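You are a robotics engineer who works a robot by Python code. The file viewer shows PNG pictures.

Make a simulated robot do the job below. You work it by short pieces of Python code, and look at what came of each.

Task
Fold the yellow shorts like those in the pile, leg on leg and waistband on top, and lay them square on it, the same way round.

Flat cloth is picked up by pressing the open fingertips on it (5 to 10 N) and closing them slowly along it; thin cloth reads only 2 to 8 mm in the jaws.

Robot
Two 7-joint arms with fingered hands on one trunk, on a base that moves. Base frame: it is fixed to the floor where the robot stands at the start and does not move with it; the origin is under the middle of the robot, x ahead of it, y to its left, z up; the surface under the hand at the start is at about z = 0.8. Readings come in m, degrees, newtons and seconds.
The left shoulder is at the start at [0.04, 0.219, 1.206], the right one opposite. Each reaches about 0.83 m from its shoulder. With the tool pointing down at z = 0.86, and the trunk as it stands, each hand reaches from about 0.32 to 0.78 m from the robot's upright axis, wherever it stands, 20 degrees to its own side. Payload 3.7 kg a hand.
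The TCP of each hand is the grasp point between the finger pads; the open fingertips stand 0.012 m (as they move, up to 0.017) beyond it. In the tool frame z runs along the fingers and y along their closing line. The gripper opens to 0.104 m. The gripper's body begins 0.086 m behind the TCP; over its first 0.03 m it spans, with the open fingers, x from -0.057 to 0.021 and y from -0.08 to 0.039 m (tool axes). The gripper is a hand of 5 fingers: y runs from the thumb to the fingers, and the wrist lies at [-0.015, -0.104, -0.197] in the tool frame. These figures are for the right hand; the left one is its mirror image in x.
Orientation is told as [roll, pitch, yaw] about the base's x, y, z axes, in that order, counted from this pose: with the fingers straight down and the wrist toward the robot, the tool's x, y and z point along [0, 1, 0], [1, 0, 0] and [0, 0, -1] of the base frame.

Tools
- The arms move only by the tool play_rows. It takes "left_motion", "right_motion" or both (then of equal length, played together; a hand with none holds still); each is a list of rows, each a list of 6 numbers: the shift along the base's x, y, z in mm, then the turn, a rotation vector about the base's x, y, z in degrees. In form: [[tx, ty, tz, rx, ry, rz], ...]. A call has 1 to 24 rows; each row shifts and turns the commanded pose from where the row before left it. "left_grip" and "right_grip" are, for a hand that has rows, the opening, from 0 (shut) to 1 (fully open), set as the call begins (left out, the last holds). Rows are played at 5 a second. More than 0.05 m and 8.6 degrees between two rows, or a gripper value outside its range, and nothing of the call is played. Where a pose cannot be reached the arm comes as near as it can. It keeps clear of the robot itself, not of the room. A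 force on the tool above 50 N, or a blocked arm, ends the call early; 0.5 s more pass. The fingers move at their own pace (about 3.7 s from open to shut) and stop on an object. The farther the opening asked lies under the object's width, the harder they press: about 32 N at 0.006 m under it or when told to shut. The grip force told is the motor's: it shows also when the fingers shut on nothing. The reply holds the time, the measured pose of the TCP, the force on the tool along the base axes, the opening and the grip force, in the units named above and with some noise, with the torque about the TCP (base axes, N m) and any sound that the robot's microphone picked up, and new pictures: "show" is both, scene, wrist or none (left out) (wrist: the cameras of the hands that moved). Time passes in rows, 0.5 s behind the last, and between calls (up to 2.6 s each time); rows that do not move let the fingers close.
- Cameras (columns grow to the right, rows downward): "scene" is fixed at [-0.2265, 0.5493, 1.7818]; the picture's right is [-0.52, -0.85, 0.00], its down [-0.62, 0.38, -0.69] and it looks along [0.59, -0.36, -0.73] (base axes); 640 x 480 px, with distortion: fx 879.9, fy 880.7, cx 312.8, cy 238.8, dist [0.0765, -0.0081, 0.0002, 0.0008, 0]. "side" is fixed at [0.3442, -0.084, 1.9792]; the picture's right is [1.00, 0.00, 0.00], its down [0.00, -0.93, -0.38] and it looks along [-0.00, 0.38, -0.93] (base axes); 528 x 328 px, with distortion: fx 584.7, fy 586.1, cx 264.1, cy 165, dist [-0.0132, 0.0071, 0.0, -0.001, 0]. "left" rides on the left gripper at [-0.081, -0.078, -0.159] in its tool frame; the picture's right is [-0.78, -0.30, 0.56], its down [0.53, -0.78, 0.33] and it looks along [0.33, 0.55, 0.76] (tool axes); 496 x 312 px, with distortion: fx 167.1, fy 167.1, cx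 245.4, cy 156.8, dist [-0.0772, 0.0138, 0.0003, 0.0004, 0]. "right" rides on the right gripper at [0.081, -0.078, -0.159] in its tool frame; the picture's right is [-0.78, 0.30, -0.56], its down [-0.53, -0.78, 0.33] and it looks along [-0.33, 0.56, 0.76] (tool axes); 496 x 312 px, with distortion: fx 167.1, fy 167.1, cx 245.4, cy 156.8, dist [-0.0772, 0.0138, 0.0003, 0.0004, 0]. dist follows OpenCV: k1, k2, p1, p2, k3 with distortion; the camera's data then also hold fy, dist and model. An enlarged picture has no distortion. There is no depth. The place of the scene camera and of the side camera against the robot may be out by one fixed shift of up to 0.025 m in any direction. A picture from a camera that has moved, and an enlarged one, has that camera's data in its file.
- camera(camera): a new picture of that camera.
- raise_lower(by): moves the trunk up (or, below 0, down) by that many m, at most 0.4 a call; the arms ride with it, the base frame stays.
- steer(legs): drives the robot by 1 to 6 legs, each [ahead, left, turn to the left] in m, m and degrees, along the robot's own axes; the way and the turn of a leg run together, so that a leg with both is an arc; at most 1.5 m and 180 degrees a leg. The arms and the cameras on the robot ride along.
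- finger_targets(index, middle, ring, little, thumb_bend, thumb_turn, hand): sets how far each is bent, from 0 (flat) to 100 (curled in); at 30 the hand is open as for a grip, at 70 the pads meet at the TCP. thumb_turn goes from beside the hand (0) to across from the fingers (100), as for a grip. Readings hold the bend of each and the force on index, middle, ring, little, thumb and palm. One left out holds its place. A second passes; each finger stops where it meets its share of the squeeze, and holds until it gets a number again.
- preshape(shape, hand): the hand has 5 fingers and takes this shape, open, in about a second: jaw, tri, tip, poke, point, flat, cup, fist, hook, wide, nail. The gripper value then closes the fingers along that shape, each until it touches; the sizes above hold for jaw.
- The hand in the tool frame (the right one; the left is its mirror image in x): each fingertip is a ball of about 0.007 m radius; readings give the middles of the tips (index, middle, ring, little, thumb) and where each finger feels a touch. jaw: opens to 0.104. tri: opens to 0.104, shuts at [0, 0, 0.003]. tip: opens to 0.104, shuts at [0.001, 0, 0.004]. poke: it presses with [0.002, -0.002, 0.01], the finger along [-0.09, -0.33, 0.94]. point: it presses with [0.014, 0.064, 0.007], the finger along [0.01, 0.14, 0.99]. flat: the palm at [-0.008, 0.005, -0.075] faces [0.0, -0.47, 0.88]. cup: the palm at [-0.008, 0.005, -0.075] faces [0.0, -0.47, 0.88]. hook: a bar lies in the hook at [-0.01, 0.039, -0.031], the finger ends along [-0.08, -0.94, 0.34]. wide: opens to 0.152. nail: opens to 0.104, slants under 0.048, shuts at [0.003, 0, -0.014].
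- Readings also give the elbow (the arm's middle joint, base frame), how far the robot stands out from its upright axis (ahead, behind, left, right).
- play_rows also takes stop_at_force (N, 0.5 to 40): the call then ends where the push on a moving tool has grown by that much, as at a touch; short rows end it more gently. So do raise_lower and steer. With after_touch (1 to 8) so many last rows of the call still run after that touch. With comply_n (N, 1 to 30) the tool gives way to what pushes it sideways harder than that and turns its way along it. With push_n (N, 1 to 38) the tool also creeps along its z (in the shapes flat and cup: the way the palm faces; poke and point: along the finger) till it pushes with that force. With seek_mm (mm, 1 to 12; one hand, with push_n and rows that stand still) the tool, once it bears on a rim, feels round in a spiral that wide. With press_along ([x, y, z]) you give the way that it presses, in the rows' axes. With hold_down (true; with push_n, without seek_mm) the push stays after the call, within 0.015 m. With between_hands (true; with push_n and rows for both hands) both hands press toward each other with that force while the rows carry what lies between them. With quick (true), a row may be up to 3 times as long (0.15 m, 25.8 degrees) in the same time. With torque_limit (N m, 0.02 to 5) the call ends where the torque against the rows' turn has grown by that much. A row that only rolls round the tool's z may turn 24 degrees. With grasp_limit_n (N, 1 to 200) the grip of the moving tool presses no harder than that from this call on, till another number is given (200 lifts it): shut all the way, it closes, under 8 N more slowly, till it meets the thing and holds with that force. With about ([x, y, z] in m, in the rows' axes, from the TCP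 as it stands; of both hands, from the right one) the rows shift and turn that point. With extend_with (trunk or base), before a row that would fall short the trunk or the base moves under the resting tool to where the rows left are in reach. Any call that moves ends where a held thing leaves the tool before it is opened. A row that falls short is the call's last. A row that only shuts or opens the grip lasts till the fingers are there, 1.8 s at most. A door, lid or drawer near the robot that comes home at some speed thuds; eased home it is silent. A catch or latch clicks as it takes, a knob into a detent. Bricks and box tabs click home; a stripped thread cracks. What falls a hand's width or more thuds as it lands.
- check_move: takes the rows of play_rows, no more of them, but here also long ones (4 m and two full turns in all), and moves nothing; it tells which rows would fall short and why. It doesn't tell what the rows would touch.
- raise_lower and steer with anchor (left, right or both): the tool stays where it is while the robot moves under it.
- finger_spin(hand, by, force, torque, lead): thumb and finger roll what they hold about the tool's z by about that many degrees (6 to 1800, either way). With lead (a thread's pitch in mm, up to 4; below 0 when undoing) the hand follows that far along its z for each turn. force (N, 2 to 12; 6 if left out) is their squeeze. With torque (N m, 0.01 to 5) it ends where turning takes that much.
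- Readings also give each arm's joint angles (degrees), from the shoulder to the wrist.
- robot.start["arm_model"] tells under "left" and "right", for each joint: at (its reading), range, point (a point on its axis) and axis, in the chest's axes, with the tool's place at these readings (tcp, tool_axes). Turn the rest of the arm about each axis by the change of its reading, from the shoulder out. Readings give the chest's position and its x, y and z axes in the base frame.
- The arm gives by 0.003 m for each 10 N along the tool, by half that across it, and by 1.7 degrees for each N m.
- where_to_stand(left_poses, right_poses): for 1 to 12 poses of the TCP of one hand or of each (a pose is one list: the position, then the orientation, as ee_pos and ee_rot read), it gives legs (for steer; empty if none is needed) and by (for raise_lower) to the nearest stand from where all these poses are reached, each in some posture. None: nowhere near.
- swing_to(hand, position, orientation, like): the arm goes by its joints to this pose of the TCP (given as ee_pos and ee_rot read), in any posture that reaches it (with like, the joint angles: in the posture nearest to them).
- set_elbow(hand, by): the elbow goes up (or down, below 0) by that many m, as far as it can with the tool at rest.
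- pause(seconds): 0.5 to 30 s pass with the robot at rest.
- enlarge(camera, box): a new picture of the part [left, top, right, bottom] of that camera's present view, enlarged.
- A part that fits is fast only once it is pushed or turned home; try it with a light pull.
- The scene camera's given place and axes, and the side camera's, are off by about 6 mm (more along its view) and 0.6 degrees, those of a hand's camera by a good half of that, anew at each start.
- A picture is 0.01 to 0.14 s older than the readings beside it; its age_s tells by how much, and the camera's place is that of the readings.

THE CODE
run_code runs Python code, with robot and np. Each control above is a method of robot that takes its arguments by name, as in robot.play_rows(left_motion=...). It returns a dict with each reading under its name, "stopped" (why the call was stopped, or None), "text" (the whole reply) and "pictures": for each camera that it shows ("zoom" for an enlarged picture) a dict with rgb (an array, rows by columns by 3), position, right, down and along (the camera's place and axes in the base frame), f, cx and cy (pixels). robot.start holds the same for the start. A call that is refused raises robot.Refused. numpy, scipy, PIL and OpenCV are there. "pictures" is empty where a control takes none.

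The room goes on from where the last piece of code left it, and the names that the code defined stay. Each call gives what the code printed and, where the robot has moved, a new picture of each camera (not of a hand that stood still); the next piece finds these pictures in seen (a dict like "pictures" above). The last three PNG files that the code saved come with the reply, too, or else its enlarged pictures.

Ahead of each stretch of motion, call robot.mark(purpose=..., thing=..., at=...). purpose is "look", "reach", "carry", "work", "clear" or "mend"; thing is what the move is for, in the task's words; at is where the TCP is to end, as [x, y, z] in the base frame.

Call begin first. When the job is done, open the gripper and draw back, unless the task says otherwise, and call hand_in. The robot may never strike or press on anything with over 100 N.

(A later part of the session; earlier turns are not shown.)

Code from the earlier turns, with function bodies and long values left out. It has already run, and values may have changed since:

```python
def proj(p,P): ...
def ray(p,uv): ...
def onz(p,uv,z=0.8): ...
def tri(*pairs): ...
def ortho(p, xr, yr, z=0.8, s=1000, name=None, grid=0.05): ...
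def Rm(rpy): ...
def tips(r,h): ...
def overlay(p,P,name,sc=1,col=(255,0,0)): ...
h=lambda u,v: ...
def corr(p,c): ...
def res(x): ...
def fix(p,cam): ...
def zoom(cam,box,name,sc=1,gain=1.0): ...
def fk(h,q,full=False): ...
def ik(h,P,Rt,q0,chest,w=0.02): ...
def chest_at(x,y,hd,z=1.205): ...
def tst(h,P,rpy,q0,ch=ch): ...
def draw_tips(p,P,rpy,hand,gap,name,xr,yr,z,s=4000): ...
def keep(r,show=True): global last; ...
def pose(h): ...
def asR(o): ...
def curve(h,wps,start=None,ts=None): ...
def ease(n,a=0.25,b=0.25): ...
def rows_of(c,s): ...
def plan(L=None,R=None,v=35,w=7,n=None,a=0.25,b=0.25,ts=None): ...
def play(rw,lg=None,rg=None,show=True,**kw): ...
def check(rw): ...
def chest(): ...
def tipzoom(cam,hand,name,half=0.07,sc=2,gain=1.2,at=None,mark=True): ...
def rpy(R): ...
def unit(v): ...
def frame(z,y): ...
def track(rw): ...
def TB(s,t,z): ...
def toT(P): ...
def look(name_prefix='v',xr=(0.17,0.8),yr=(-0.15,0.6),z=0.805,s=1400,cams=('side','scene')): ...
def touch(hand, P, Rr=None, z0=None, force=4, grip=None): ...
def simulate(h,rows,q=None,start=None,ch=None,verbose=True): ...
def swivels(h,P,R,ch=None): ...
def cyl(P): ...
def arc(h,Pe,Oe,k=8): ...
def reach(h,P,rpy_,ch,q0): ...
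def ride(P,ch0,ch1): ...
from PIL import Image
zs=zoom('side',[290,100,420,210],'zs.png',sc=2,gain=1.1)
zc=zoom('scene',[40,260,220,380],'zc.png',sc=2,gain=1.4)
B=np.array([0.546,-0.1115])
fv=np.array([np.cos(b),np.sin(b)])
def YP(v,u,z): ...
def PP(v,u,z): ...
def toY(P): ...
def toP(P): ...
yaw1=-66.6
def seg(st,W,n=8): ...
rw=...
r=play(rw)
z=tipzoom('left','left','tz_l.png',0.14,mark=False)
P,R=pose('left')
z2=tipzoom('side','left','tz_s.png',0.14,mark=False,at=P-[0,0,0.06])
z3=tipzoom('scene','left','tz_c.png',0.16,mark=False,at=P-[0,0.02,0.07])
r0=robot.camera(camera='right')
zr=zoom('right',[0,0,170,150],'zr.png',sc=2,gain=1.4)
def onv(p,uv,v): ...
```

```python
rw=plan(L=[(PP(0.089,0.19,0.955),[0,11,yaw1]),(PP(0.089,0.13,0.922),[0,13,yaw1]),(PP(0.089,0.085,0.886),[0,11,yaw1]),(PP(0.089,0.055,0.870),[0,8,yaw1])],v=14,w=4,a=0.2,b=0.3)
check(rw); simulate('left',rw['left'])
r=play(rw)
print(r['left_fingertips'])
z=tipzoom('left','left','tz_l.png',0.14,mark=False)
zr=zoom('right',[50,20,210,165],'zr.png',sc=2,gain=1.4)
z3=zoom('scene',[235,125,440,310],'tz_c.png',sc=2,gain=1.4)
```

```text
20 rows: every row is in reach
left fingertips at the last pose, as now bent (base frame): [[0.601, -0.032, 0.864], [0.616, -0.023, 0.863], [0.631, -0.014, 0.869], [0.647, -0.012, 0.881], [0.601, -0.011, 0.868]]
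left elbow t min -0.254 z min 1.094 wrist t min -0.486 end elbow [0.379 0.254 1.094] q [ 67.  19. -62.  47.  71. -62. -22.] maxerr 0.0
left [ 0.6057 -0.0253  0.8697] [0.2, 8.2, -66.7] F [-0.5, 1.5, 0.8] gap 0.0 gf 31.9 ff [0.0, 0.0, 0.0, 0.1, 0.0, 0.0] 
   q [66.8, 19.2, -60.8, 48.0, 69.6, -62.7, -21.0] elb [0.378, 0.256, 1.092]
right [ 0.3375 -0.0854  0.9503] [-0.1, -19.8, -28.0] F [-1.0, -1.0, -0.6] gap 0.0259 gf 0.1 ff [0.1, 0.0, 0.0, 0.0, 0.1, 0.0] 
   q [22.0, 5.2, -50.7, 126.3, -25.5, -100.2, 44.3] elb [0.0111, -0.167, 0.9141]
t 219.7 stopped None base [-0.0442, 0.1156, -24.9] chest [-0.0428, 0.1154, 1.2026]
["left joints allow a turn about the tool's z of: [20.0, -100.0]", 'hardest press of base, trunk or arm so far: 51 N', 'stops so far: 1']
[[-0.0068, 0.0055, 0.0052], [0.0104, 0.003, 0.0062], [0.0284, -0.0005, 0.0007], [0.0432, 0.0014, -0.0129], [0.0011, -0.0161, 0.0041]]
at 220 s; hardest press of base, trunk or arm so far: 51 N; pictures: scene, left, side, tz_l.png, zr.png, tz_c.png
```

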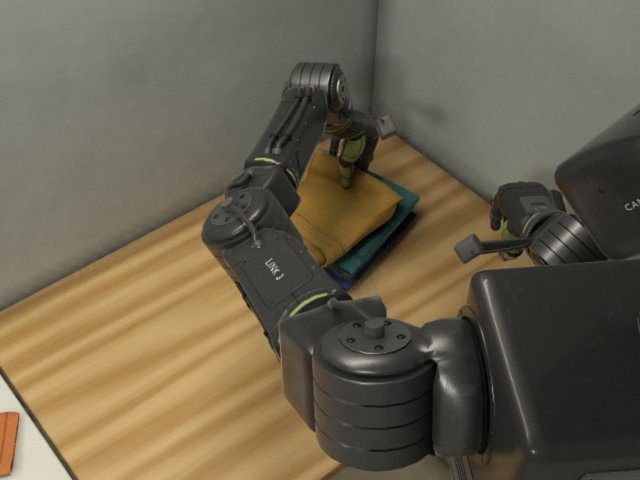

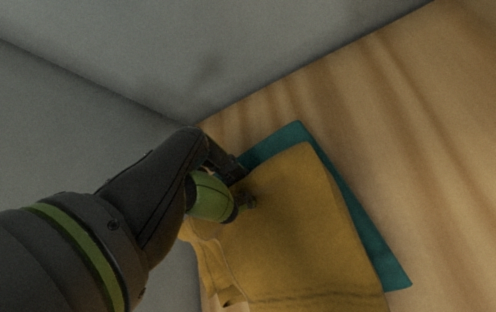

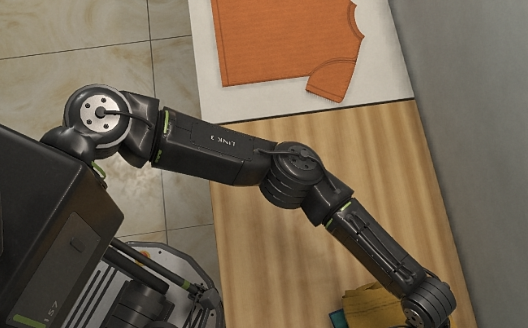

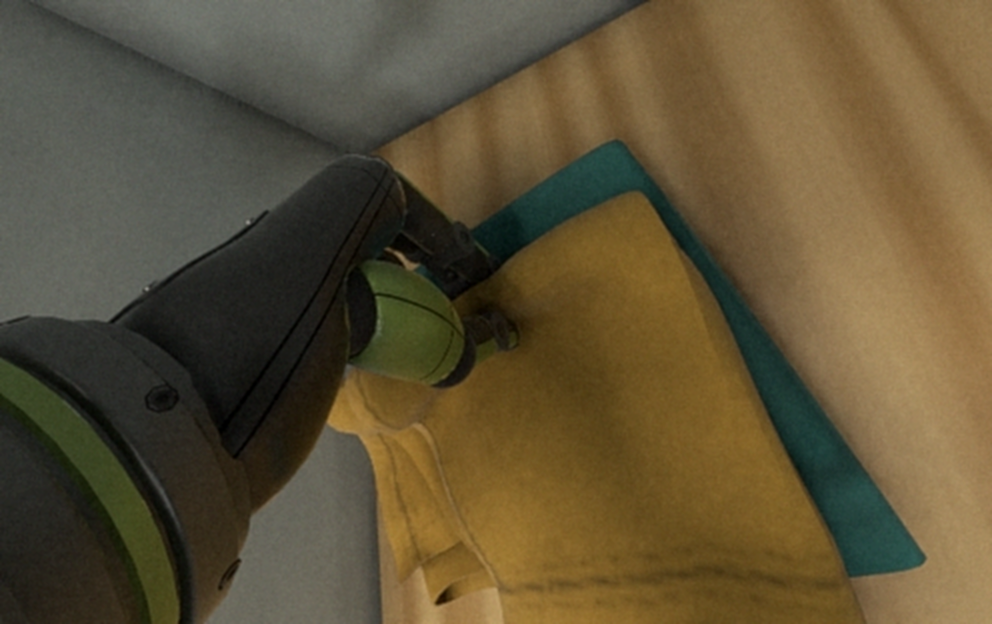

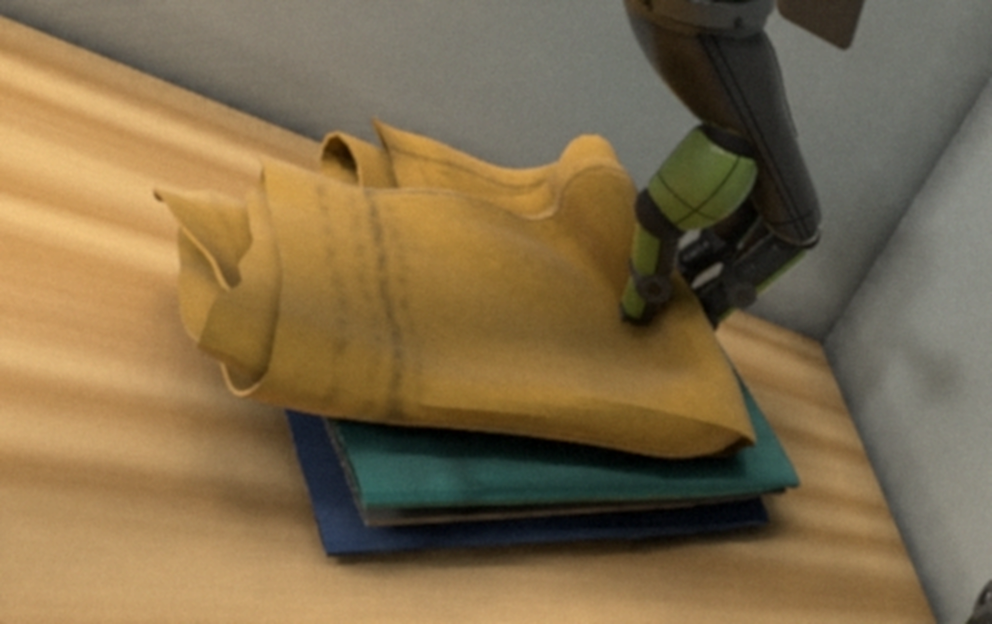

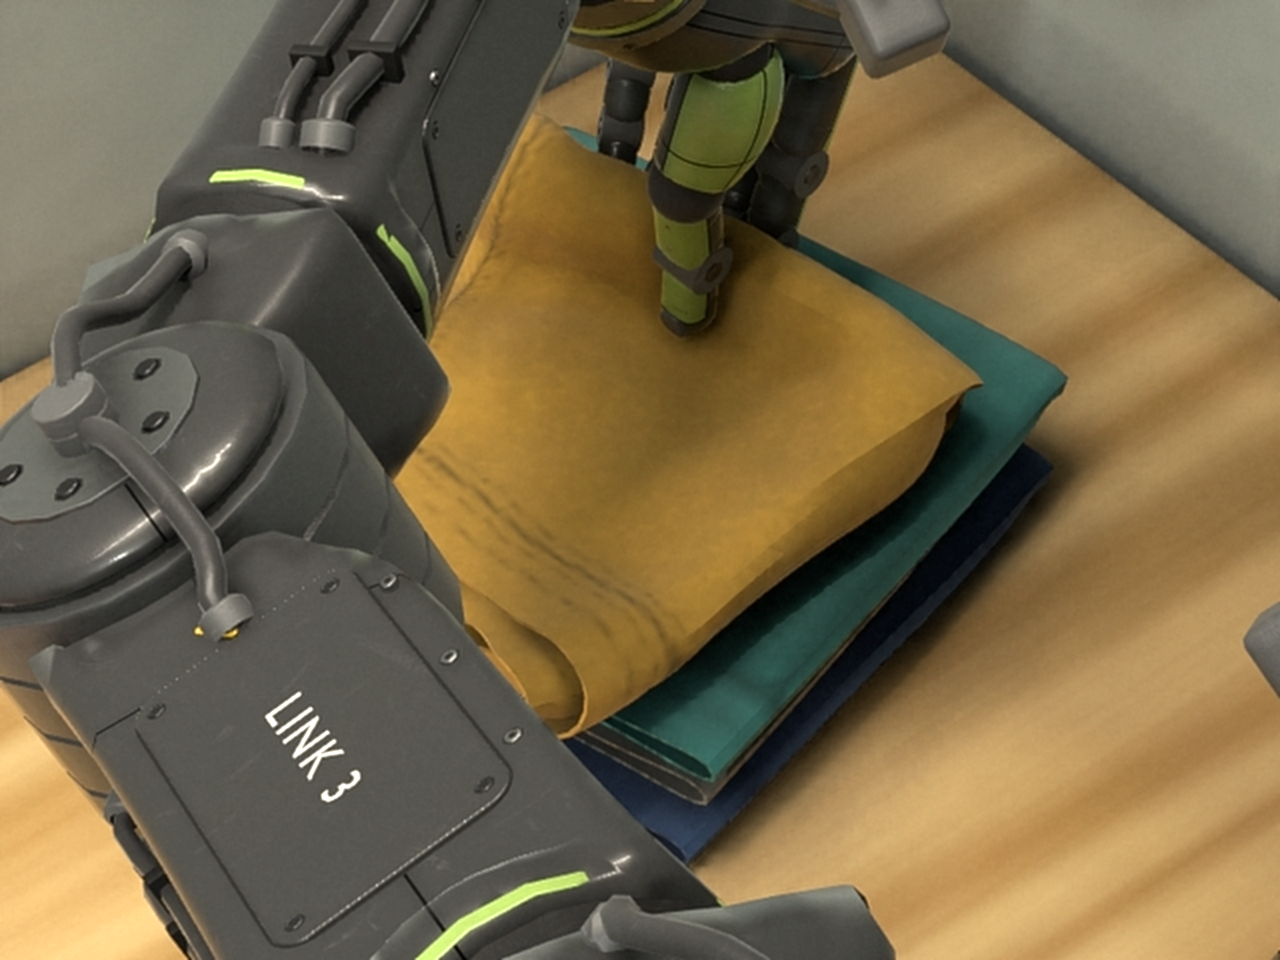

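```python
def T(*a):
    X,e=tri(*a); return toP([X])[0].tolist(),e
print('teal fold near',T((zr,(799,486)),(z3,(1066,377)),(z,(618,141))))
print('teal waist near',T((zr,(366,506)),(z3,(712,775)),(z,(925,560))))
print('y fold near',T((zr,(754,441)),(z3,(982,384)),(z,(637,193))))
print('y waist near',T((zr,(250,392)),(z3,(580,728))))
print('y seam near',T((zr,(400,410)),(z3,(675,660)),(z,(835,577))))
print('y leg top',T((zr,(375,119)),(z,(400,582))))
print('y fold far',T((zr,(590,136)),(z,(333,420))))
z2=zoom('side',[320,260,440,328],'tz_s.png',sc=2,gain=1.4)
zl2=zoom('left',[150,190,420,312],'tz_l2.png',sc=2,gain=1.4)
print(toP([pose('left')[0]]))
```

```text
teal fold near ([-0.0011, 0.0019, 0.8391], [0.0032, 0.0003, 0.0029])
teal waist near ([-0.0017, 0.1923, 0.8352], [0.0036, 0.0017, 0.0022])
y fold near ([0.0056, 0.0437, 0.8667], [0.0033, 0.0012, 0.0026])
y waist near ([0.0332, 0.2099, 0.849], [0.0014, 0.0014])
y seam near ([0.0212, 0.1804, 0.8596], [0.0043, 0.0022, 0.0038])
y leg top ([0.1817, 0.1449, 0.8771], [0.002, 0.002])
y fold far ([0.1555, 0.077, 0.9171], [0.0015, 0.0015])
[[0.089  0.0554 0.8697]]
at 220 s; hardest press of base, trunk or arm so far: 51 N; pictures: tz_s.png, tz_l2.png
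```

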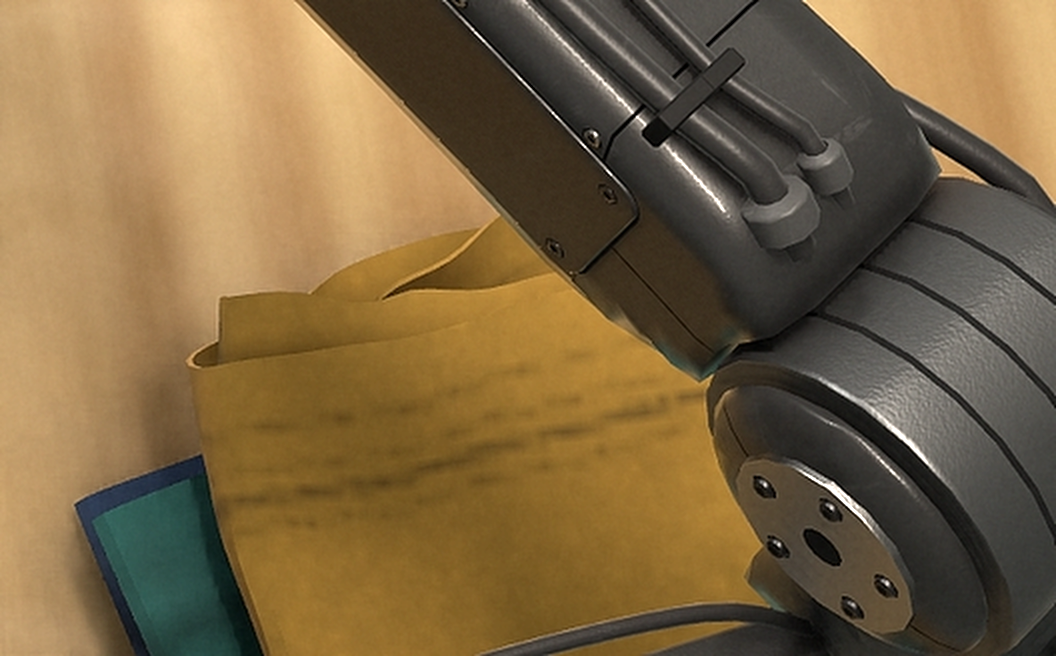

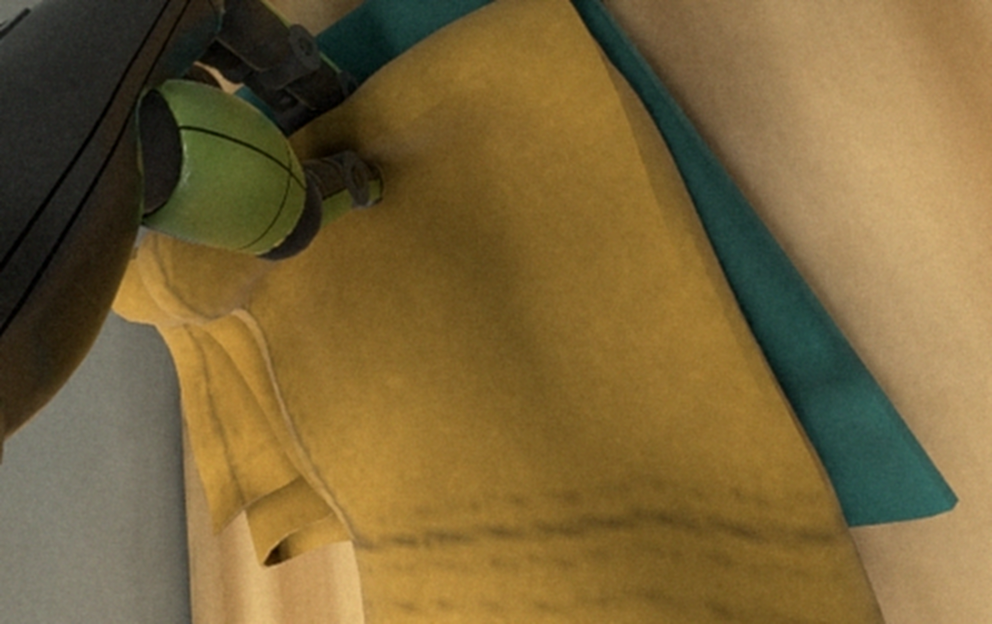

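```python
print('top edge',toP(onz(z2,[(188,360),(200,368),(330,350),(460,322),(570,275)],0.86)).tolist())
print('2nd',toP(onz(z2,[(220,297),(380,298),(500,218)],0.85)).tolist())
print('low',toP(onz(z2,[(315,290),(400,245),(480,228)],0.835)).tolist())
print('teal',toP(onz(z2,[(92,520),(205,475)],0.837)).tolist(),'navy',toP(onz(z2,[(75,500),(203,455)],0.805)).tolist())
print('top far corner',onv(zr,[(263,160)],0.14),onv(zr,[(263,160)],0.15), 'low far',T((zr,(156,189)),(z2,(505,214))))
print('seam far',T((zr,(362,186)),(zl2,(355,542))))
print('bottom leg',T((zr,(325,140)),(zl2,(268,566))))
print('top leg',T((zr,(375,119)),(zl2,(218,535))))
print('near edge', T((zr,(232,385)),(z2,(188,360))))
print('2nd near', T((zr,(200,347)),(z2,(220,297))))
```

```text
top edge [[0.0269, 0.2163, 0.86], [0.0285, 0.2137, 0.86], [0.0562, 0.206, 0.86], [0.085, 0.2002, 0.86], [0.1118, 0.1998, 0.86]]
2nd [[0.0413, 0.2269, 0.85], [0.0736, 0.2127, 0.85], [0.106, 0.2179, 0.85]]
low [[0.0644, 0.2215, 0.835], [0.0864, 0.2229, 0.835], [0.1046, 0.2192, 0.835]]
teal [[-0.0035, 0.1957, 0.837], [0.0235, 0.1946, 0.837]] navy [[-0.0002, 0.2037, 0.805], [0.0307, 0.2013, 0.805]]
top far corner [[0.14   0.1852 0.8671]] [[0.15  0.183 0.861]] low far ([0.1024, 0.2163, 0.87], [0.0, 0.0])
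seam far ([0.1366, 0.1593, 0.8706], [0.0011, 0.0011])
bottom leg ([0.1777, 0.1606, 0.8628], [0.0019, 0.0019])
top leg ([0.1796, 0.1453, 0.878], [0.0018, 0.0018])
near edge ([0.0265, 0.2154, 0.8599], [0.001, 0.001])
2nd near ([0.0373, 0.2221, 0.8652], [0.0033, 0.0033])
at 220 s; hardest press of base, trunk or arm so far: 51 N; pictures: none, as the robot has not moved
```

```python
rw=plan(L=[(PP(0.089,0.037,0.868),[0,7,yaw1+11])],v=4,w=2,a=0.3,b=0.3)
check(rw)
r=play(rw)
z=zoom('left',[150,90,440,312],'tz_l.png',sc=2,gain=1.4)
zr=zoom('right',[50,20,210,165],'zr.png',sc=2,gain=1.4)
z3=zoom('scene',[235,125,440,310],'tz_c.png',sc=2,gain=1.4)
z2=zoom('side',[320,260,440,328],None,sc=2,gain=1.4)
```

```text
8 rows: every row is in reach
left fingertips at the last pose, as now bent (base frame): [[0.61, -0.05, 0.862], [0.623, -0.039, 0.861], [0.636, -0.027, 0.868], [0.651, -0.021, 0.879], [0.605, -0.028, 0.866]]
left [ 0.6133 -0.0424  0.8684] [-0.2, 7.1, -55.8] F [-0.7, 1.7, 1.0] gap 0.0 gf 32.1 ff [0.0, 0.0, 0.1, 0.0, 0.1, 0.0] 
   q [67.0, 16.9, -61.6, 46.9, 63.4, -59.7, -7.2] elb [0.3761, 0.244, 1.091]
right [ 0.3375 -0.0855  0.9503] [-0.1, -19.8, -28.0] F [-1.0, -1.0, -0.4] gap 0.0259 gf 0.0 ff [0.0, 0.1, 0.1, 0.1, 0.1, 0.1] 
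   q [22.0, 5.2, -50.7, 126.3, -25.5, -100.2, 44.3] elb [0.0111, -0.167, 0.9141]
t 221.8 stopped None base [-0.0442, 0.1156, -24.9] chest [-0.0429, 0.1153, 1.2026]
["left joints allow a turn about the tool's z of: [20.0, -80.0]", 'hardest press of base, trunk or arm so far: 51 N', 'stops so far: 1']
at 222 s; hardest press of base, trunk or arm so far: 51 N; pictures: scene, left, side, tz_l.png, zr.png, tz_c.png
```

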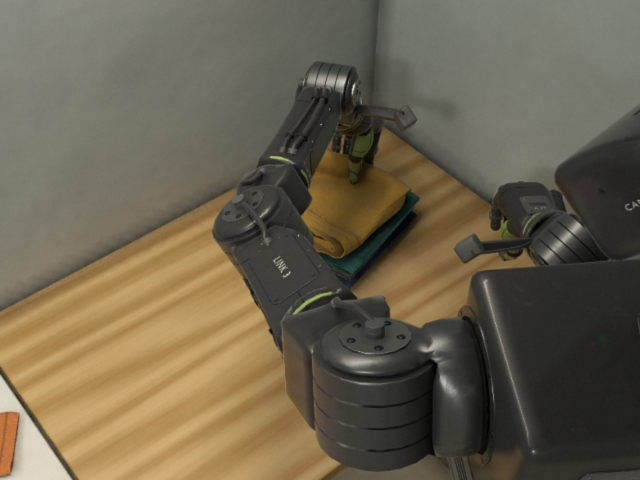

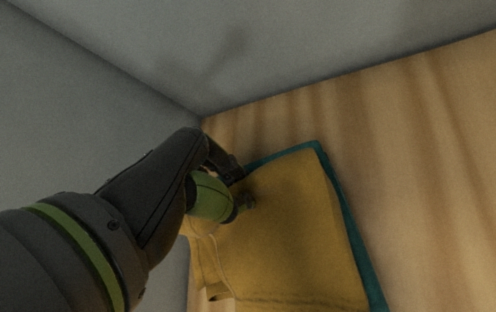

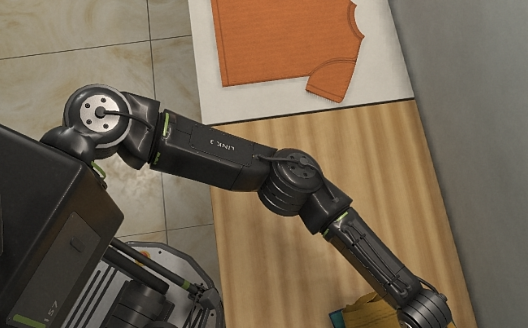

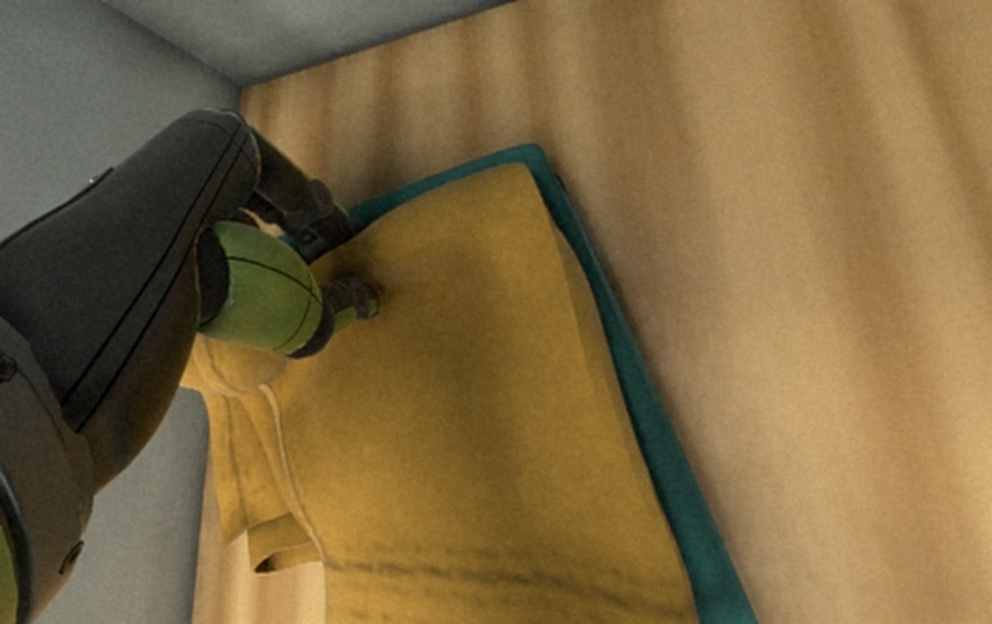

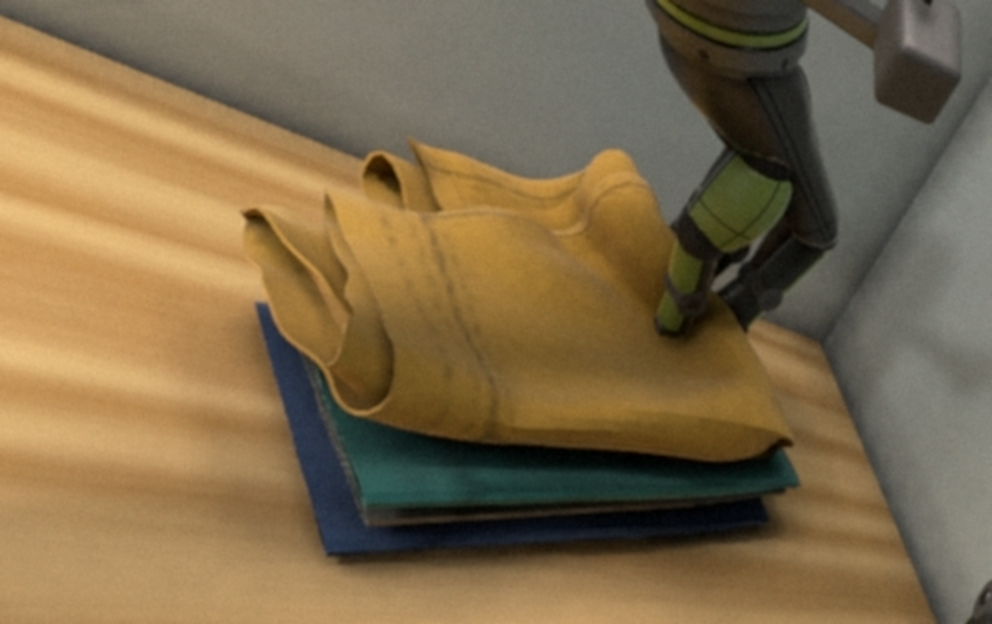

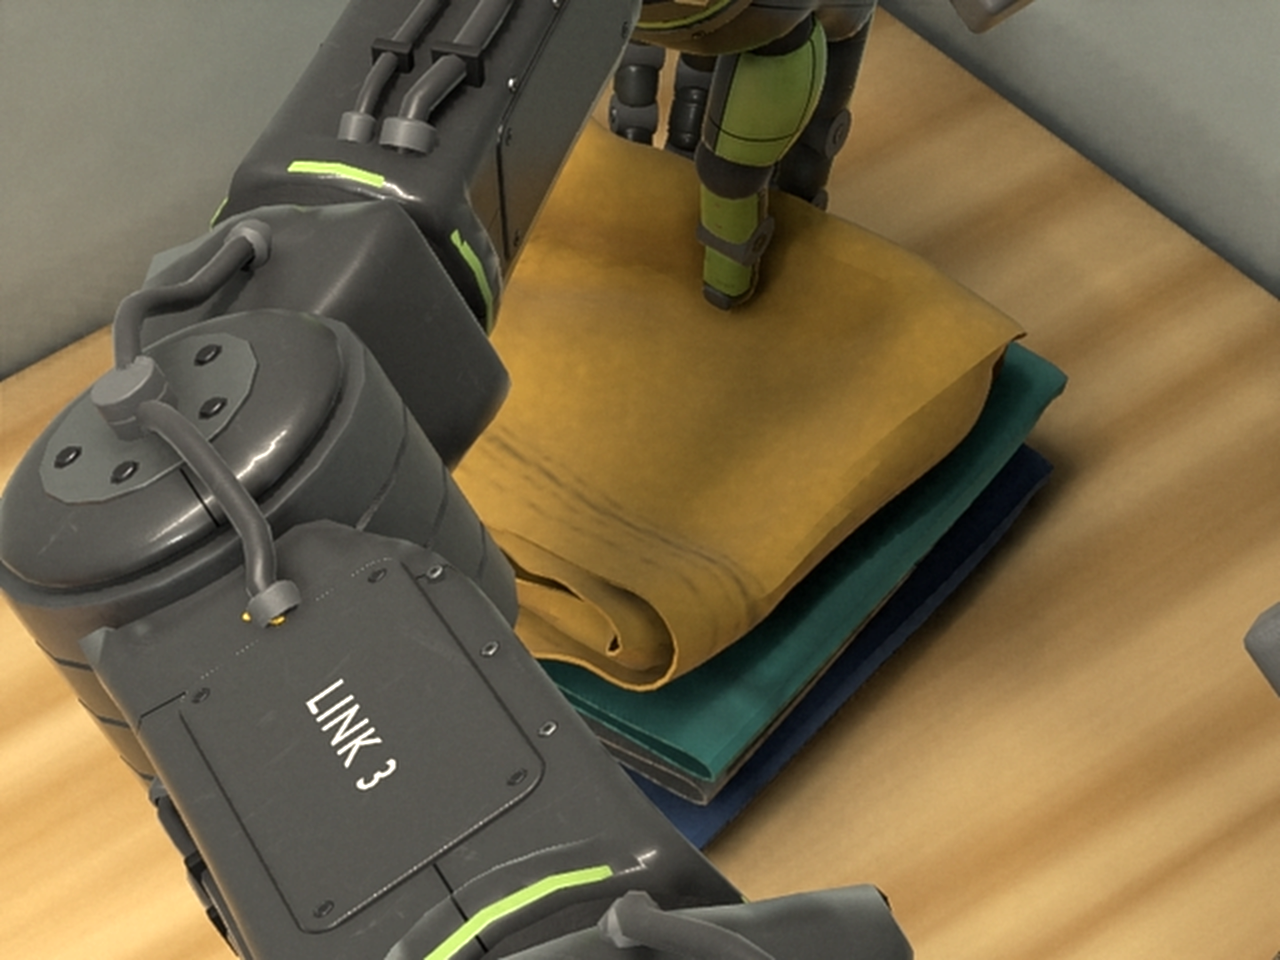

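```python
Image.fromarray(np.clip(z2['rgb']*1.4,0,255).astype('u1')).save('tz_s.png')
print('y fold near',T((zr,(792,443)),(z3,(1025,336)),(z,(522,164))))
print('y waist near',T((zr,(368,414)),(z3,(655,688))))
print('y waist near top',T((zr,(392,365)),(z3,(665,625))))
print('y seam near',T((zr,(495,435)),(z3,(752,610)),(z,(688,590))))
print('y leg top',T((zr,(411,139)),(z,(224,543))))
print('y leg bot',T((zr,(366,160)),(z,(256,572))))
print('y seam far',T((zr,(418,211)),(z,(327,561))))
print('y fold far',T((zr,(612,150)),(z,(180,380))))
print(onv(zr,[(327,193)],0.125),onv(zr,[(327,193)],0.14),onv(zr,[(243,211)],0.10),onv(zr,[(243,211)],0.12))
```

```text
y fold near ([0.006, 0.0184, 0.8665], [0.003, 0.0013, 0.0024])
y waist near ([0.0258, 0.1835, 0.8482], [0.0024, 0.0024])
y waist near top ([0.025, 0.1802, 0.8724], [0.0029, 0.0029])
y seam near ([0.0108, 0.1537, 0.8605], [0.003, 0.002, 0.0014])
y leg top ([0.1757, 0.1338, 0.8766], [0.0018, 0.0018])
y leg bot ([0.1717, 0.1491, 0.8633], [0.0022, 0.0022])
y seam far ([0.1278, 0.1433, 0.871], [0.0006, 0.0006])
y fold far ([0.1496, 0.0682, 0.9167], [0.0006, 0.0006])
[[0.125  0.1714 0.8697]] [[0.14   0.1674 0.8602]] [[0.1    0.1981 0.8706]] [[0.12   0.1941 0.857 ]]
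at 222 s; hardest press of base, trunk or arm so far: 51 N; pictures: tz_s.png
```

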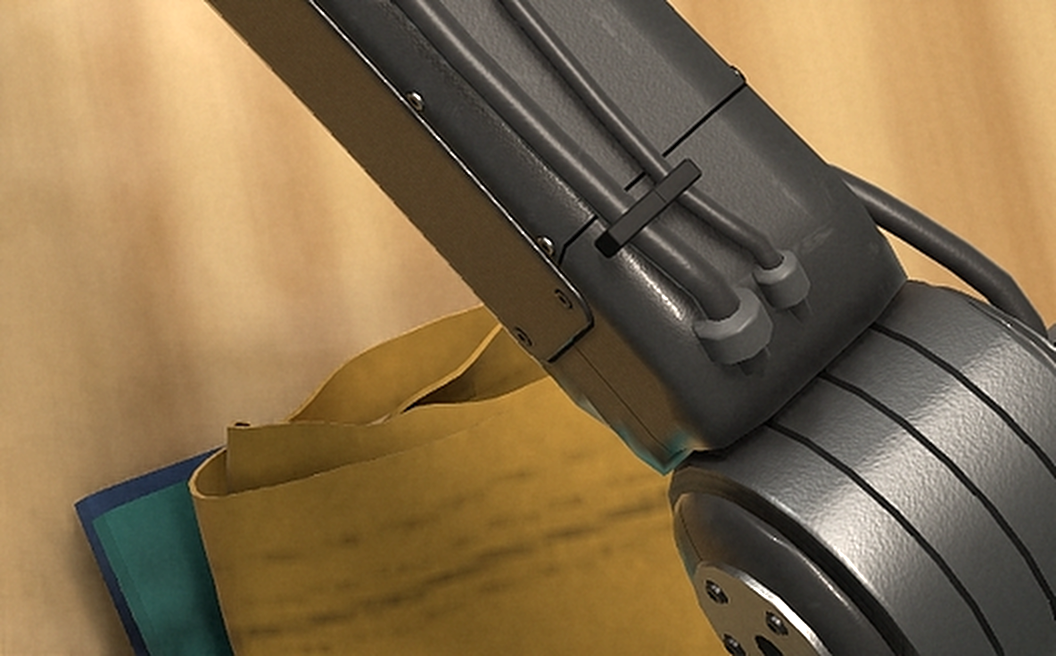

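```python
P,R=pose('left'); d=np.r_[unit(R[:2,1]),0]
rows=[np.r_[d*2.2+[0,0,0.3],0,0,0]]*10
up=np.diff(np.r_[0,ease(8,0.3,0.3)]) if len(ease(8,0.3,0.3))==8 else np.diff(ease(8,0.3,0.3))
rows+=[np.r_[(np.array([0,0,75.])-d*18)*k,0,0,0] for k in up]
print(np.round(rows,1)[8:]); check({'left':np.array(rows)})
robot.mark(purpose='clear',thing='yellow shorts on the pile',at=(P+np.sum(rows,0)[:3]/1000).round(3).tolist())
r=play({'left':np.array(rows)},lg=0.6)
z=zoom('left',[150,90,440,312],'tz_l.png',sc=2,gain=1.4)
zr=zoom('right',[50,20,210,165],'zr.png',sc=2,gain=1.4)
z3=zoom('scene',[235,125,440,310],'tz_c.png',sc=2,gain=1.4)
z2=zoom('side',[320,260,440,328],None,sc=2,gain=1.4)
```

```text
[[ 1.2 -1.8  0.3  0.   0.   0. ]
 [ 1.2 -1.8  0.3  0.   0.   0. ]
 [-0.6  0.9  4.3  0.   0.   0. ]
 [-1.3  1.8  9.3  0.   0.   0. ]
 [-1.6  2.4 12.   0.   0.   0. ]
 [-1.6  2.4 12.   0.   0.   0. ]
 [-1.6  2.4 12.   0.   0.   0. ]
 [-1.6  2.4 12.   0.   0.   0. ]
 [-1.3  1.8  9.3  0.   0.   0. ]
 [-0.6  0.9  4.3  0.   0.   0. ]]
18 rows: every row is in reach
left fingertips at the last pose, as now bent (base frame): [[0.612, -0.053, 0.94], [0.625, -0.042, 0.939], [0.639, -0.03, 0.945], [0.652, -0.024, 0.957], [0.607, -0.031, 0.944]]
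left [ 0.6151 -0.0454  0.9463] [-0.2, 6.9, -55.6] F [-0.3, 0.2, 0.1] gap 0.0612 gf 0.0 ff [0.0, 0.1, 0.1, 0.0, 0.0, 0.1] 
   q [74.0, 19.1, -62.4, 52.1, 66.0, -67.2, -3.1] elb [0.388, 0.251, 1.1281]
right [ 0.3376 -0.0856  0.9503] [-0.1, -19.8, -28.0] F [-1.0, -1.1, -0.6] gap 0.0259 gf 0.0 ff [0.1, 0.1, 0.0, 0.0, 0.0, 0.0] 
   q [22.0, 5.2, -50.8, 126.3, -25.5, -100.1, 44.4] elb [0.0111, -0.167, 0.9141]
t 225.9 stopped None base [-0.0442, 0.1156, -24.9] chest [-0.0427, 0.1151, 1.2028]
["left joints allow a turn about the tool's z of: [30.0, -90.0]", 'hardest press of base, trunk or arm so far: 51 N', 'stops so far: 1']
at 226 s; hardest press of base, trunk or arm so far: 51 N; pictures: scene, left, side, tz_l.png, zr.png, tz_c.png
```

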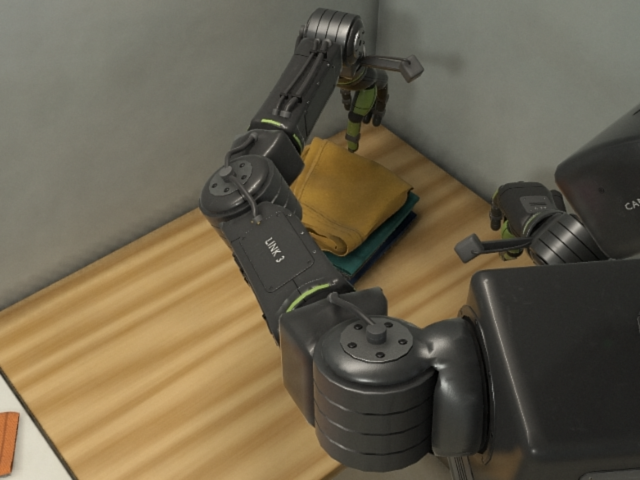

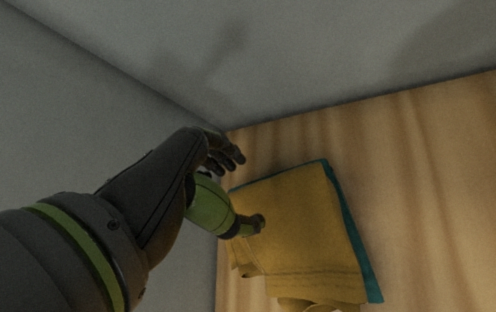

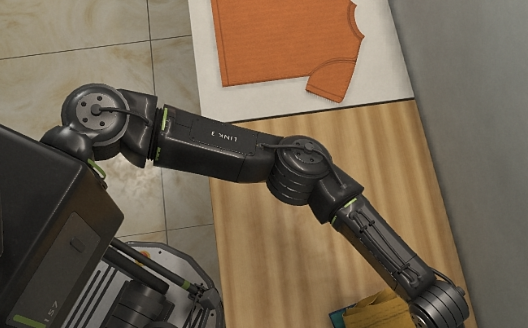

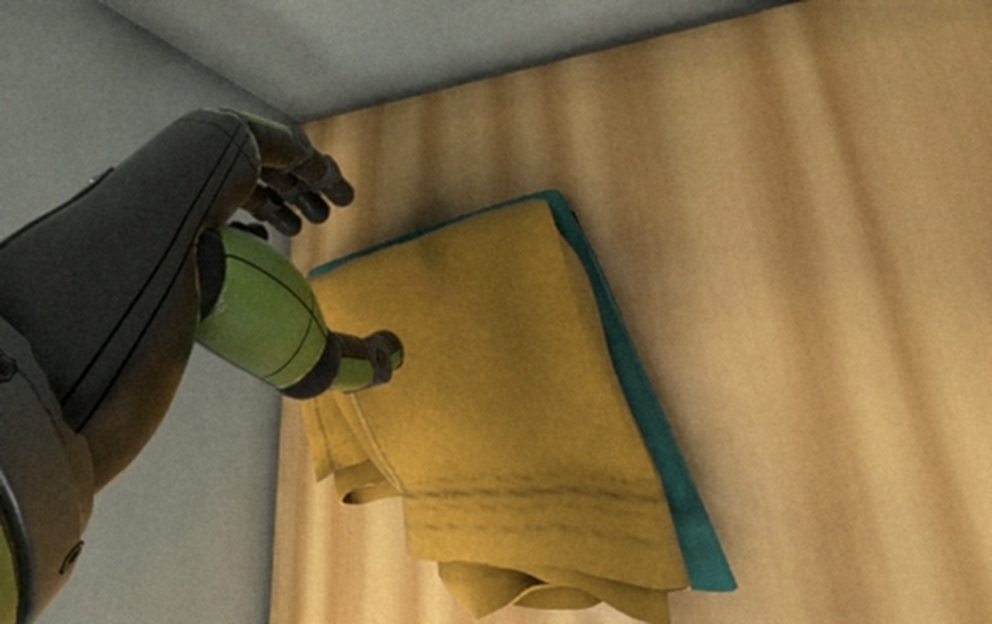

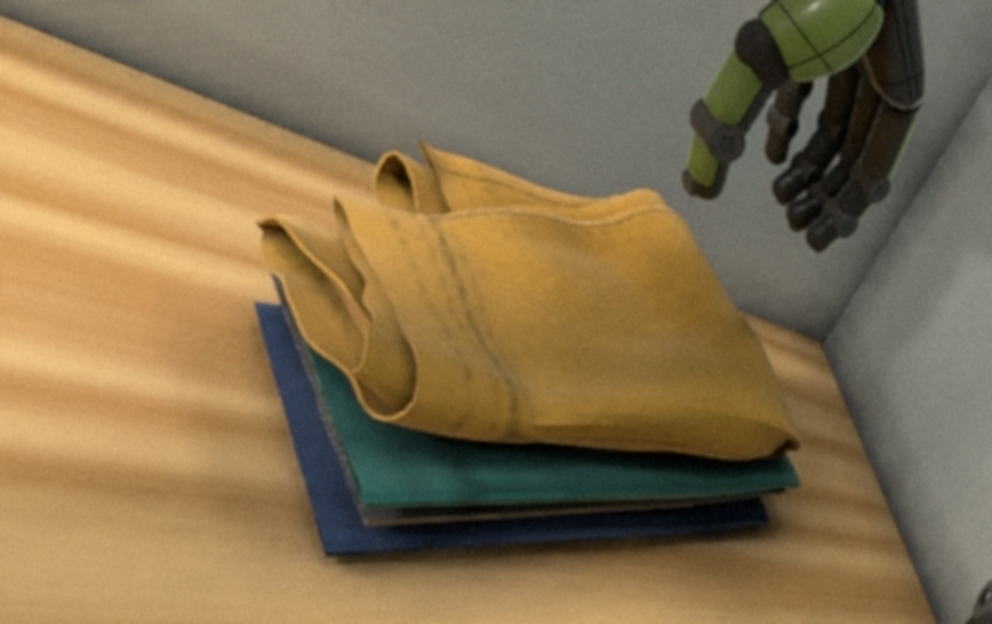

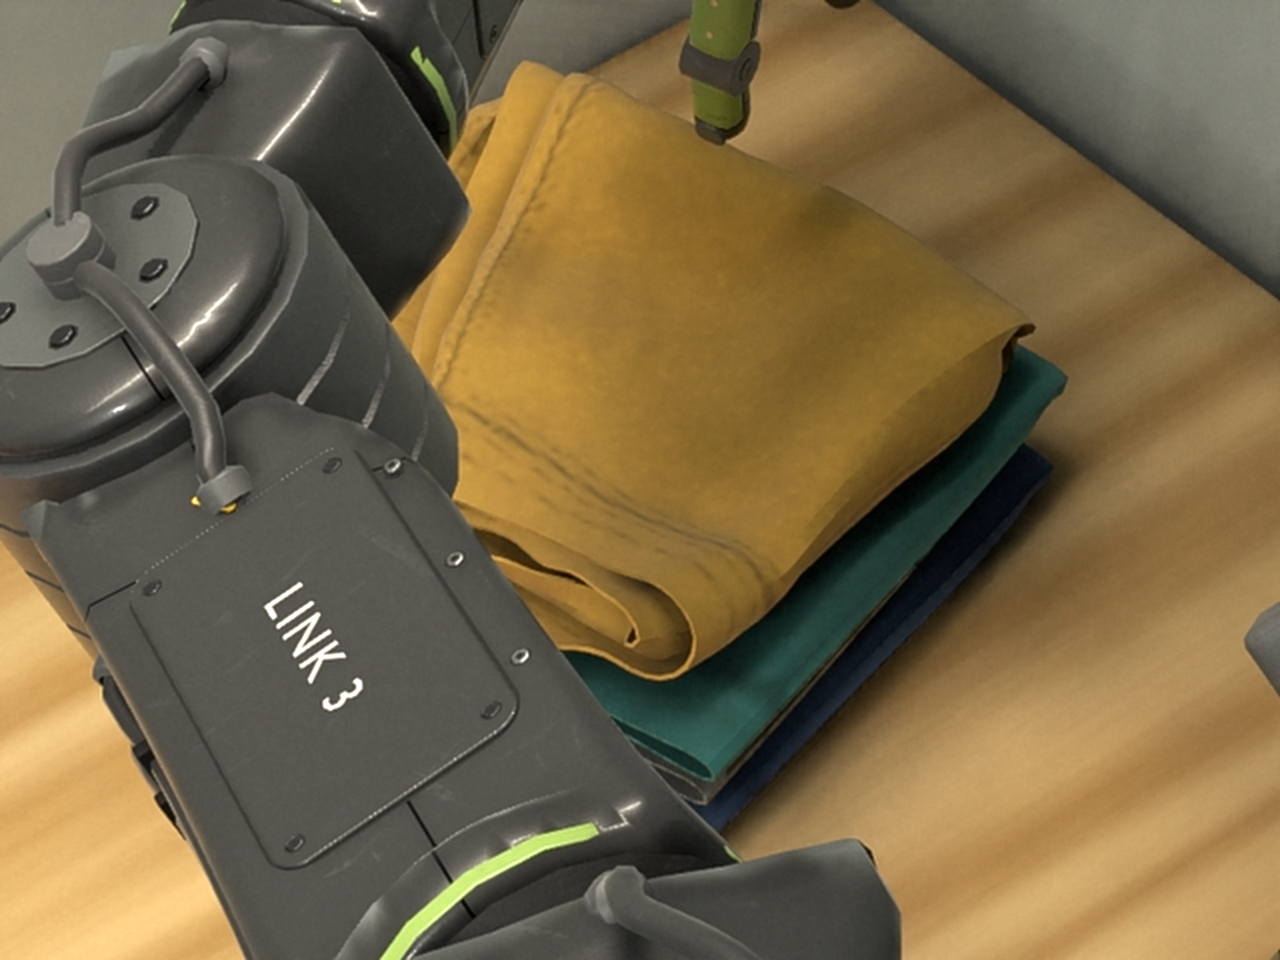

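```python
Image.fromarray(np.clip(z2['rgb']*1.4,0,255).astype('u1')).save('tz_s.png')
print('teal fold near',T((zr,(799,486)),(z3,(1066,377)),(z,(555,191))))
print('teal waist near',T((zr,(366,506)),(z3,(712,775)),(z,(737,589))))
print('y fold near',T((zr,(799,446)),(z3,(1034,327)),(z,(546,199))))
print('y waist near',T((zr,(388,418)),(z3,(665,678))))
print('y waist near top',T((zr,(414,365)),(z3,(682,612))))
print('y seam near',T((zr,(515,435)),(z3,(768,600)),(z,(665,497))))
print('y leg top',T((zr,(421,141)),(z,(318,482))))
print('y leg bot',T((zr,(380,160)),(z,(343,502))))
print('y seam far',T((zr,(428,213)),(z,(404,494))))
print('y waist far top',T((zr,(335,197)),(z,(410,557))))
print('y waist far low',T((zr,(258,222)),(z,(478,619))))
print('y fold far',T((zr,(648,192)),(z3,(527,62))))
print('y fold far2',T((zr,(668,208)),(z3,(583,75))))
ortho(z3,(0.42,0.78),(-0.16,0.18),z=0.865,s=2000,name='o3.png')
ortho(dict(z,rgb=np.clip(z['rgb']*1.5,0,255).astype('u1')),(0.42,0.78),(-0.16,0.18),z=0.86,s=2000,name='ol.png');
```

```text
teal fold near ([0.0003, 0.0007, 0.8382], [0.0035, 0.0008, 0.0037])
teal waist near ([-0.0013, 0.1923, 0.8353], [0.004, 0.0016, 0.0028])
y fold near ([0.0069, 0.0112, 0.8639], [0.0028, 0.0012, 0.0021])
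y waist near ([0.0264, 0.1776, 0.8464], [0.0023, 0.0023])
y waist near top ([0.0225, 0.1755, 0.8754], [0.0032, 0.0032])
y seam near ([0.0093, 0.1495, 0.8629], [0.0044, 0.0016, 0.0031])
y leg top ([0.1825, 0.1294, 0.8743], [0.003, 0.003])
y leg bot ([0.1759, 0.1439, 0.8626], [0.0025, 0.0025])
y seam far ([0.13, 0.1403, 0.8709], [0.0019, 0.0019])
y waist far top ([0.1363, 0.1687, 0.8648], [0.0036, 0.0036])
y waist far low ([0.1081, 0.1944, 0.864], [0.0022, 0.0022])
y fold far ([0.1854, 0.0222, 0.885], [0.0006, 0.0006])
y fold far2 ([0.1641, 0.022, 0.8903], [0.0003, 0.0003])
at 226 s; hardest press of base, trunk or arm so far: 51 N; pictures: tz_s.png, o3.png, ol.png
```

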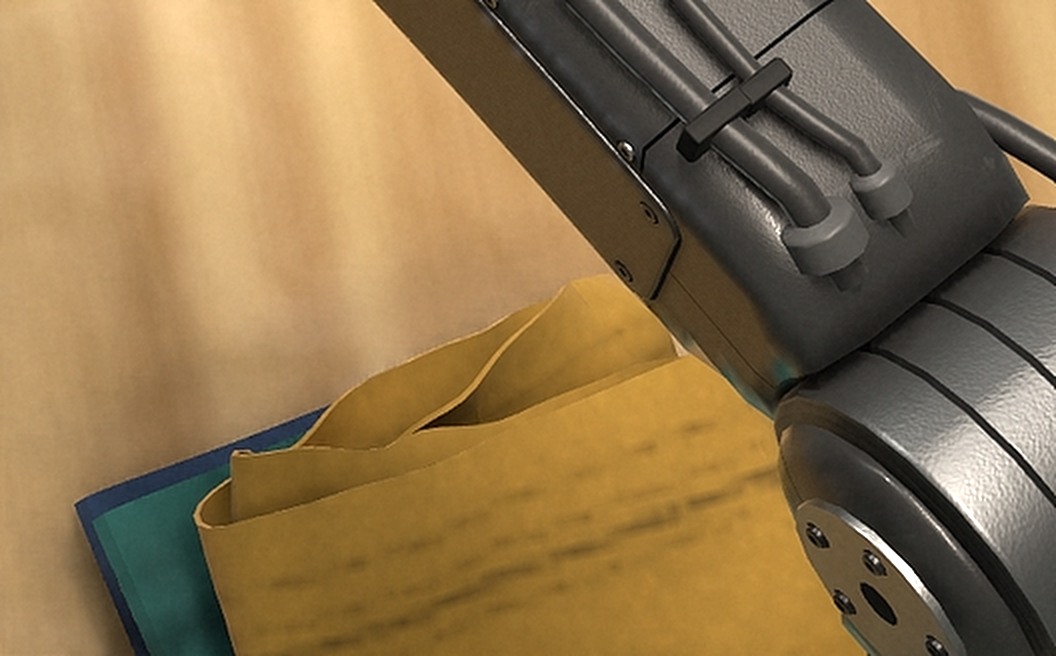

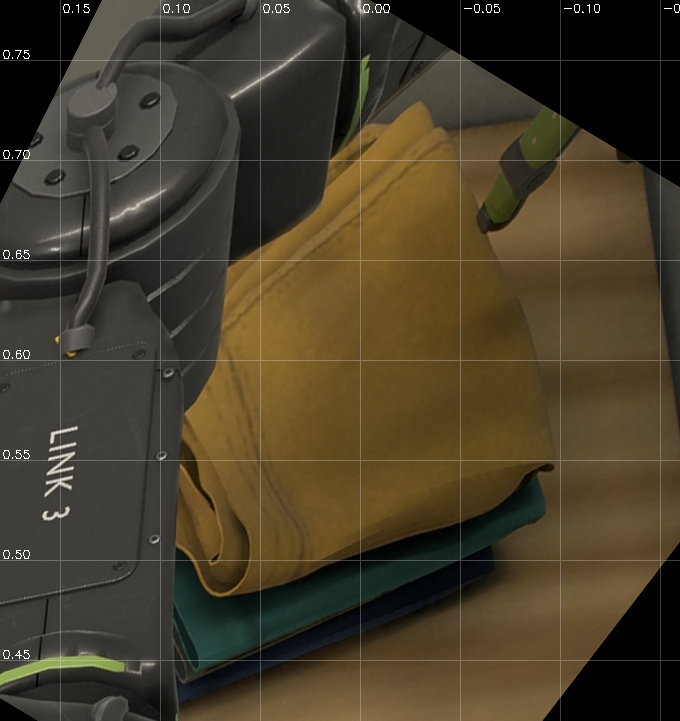

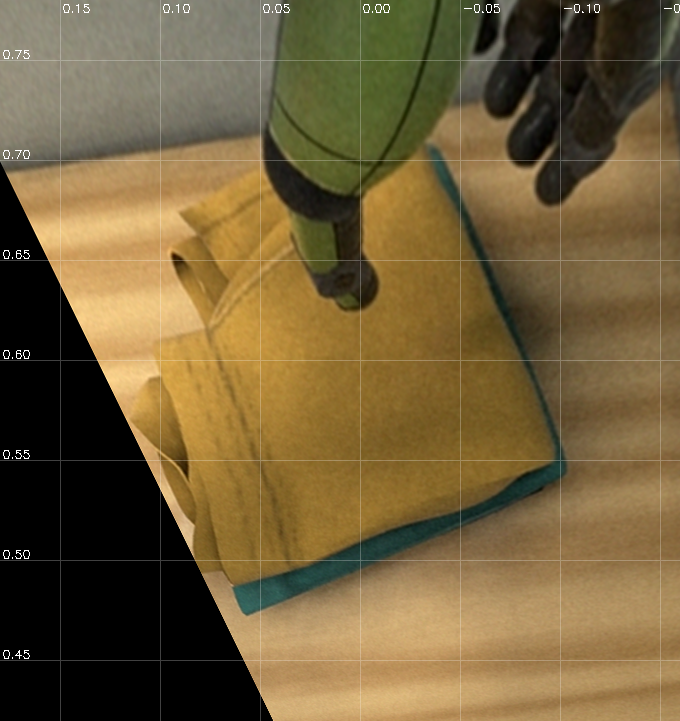

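```python
print('before: far fold',tri((zs,(753,545)),(zc,(765,205))),tri((zs,(712,545)),(zc,(805,243))), 'leg',tri((zs,(823,310)),(zc,(248,325))))
za=zoom('right',[85,45,190,135],'za.png',sc=2,gain=1.5)
zb=zoom('scene',[290,130,420,230],'zb.png',sc=2,gain=1.4)
zd=zoom('left',[210,150,400,312],'zd.png',sc=2,gain=1.7)
```

```text
before: far fold (array([0.607 , 0.3226, 0.8338]), [0.0018, 0.0018]) (array([0.5915, 0.3209, 0.8369]), [0.0011, 0.0011]) leg (array([0.6444, 0.4202, 0.8174]), [0.0028, 0.0028])
at 226 s; hardest press of base, trunk or arm so far: 51 N; pictures: za.png, zb.png, zd.png
```

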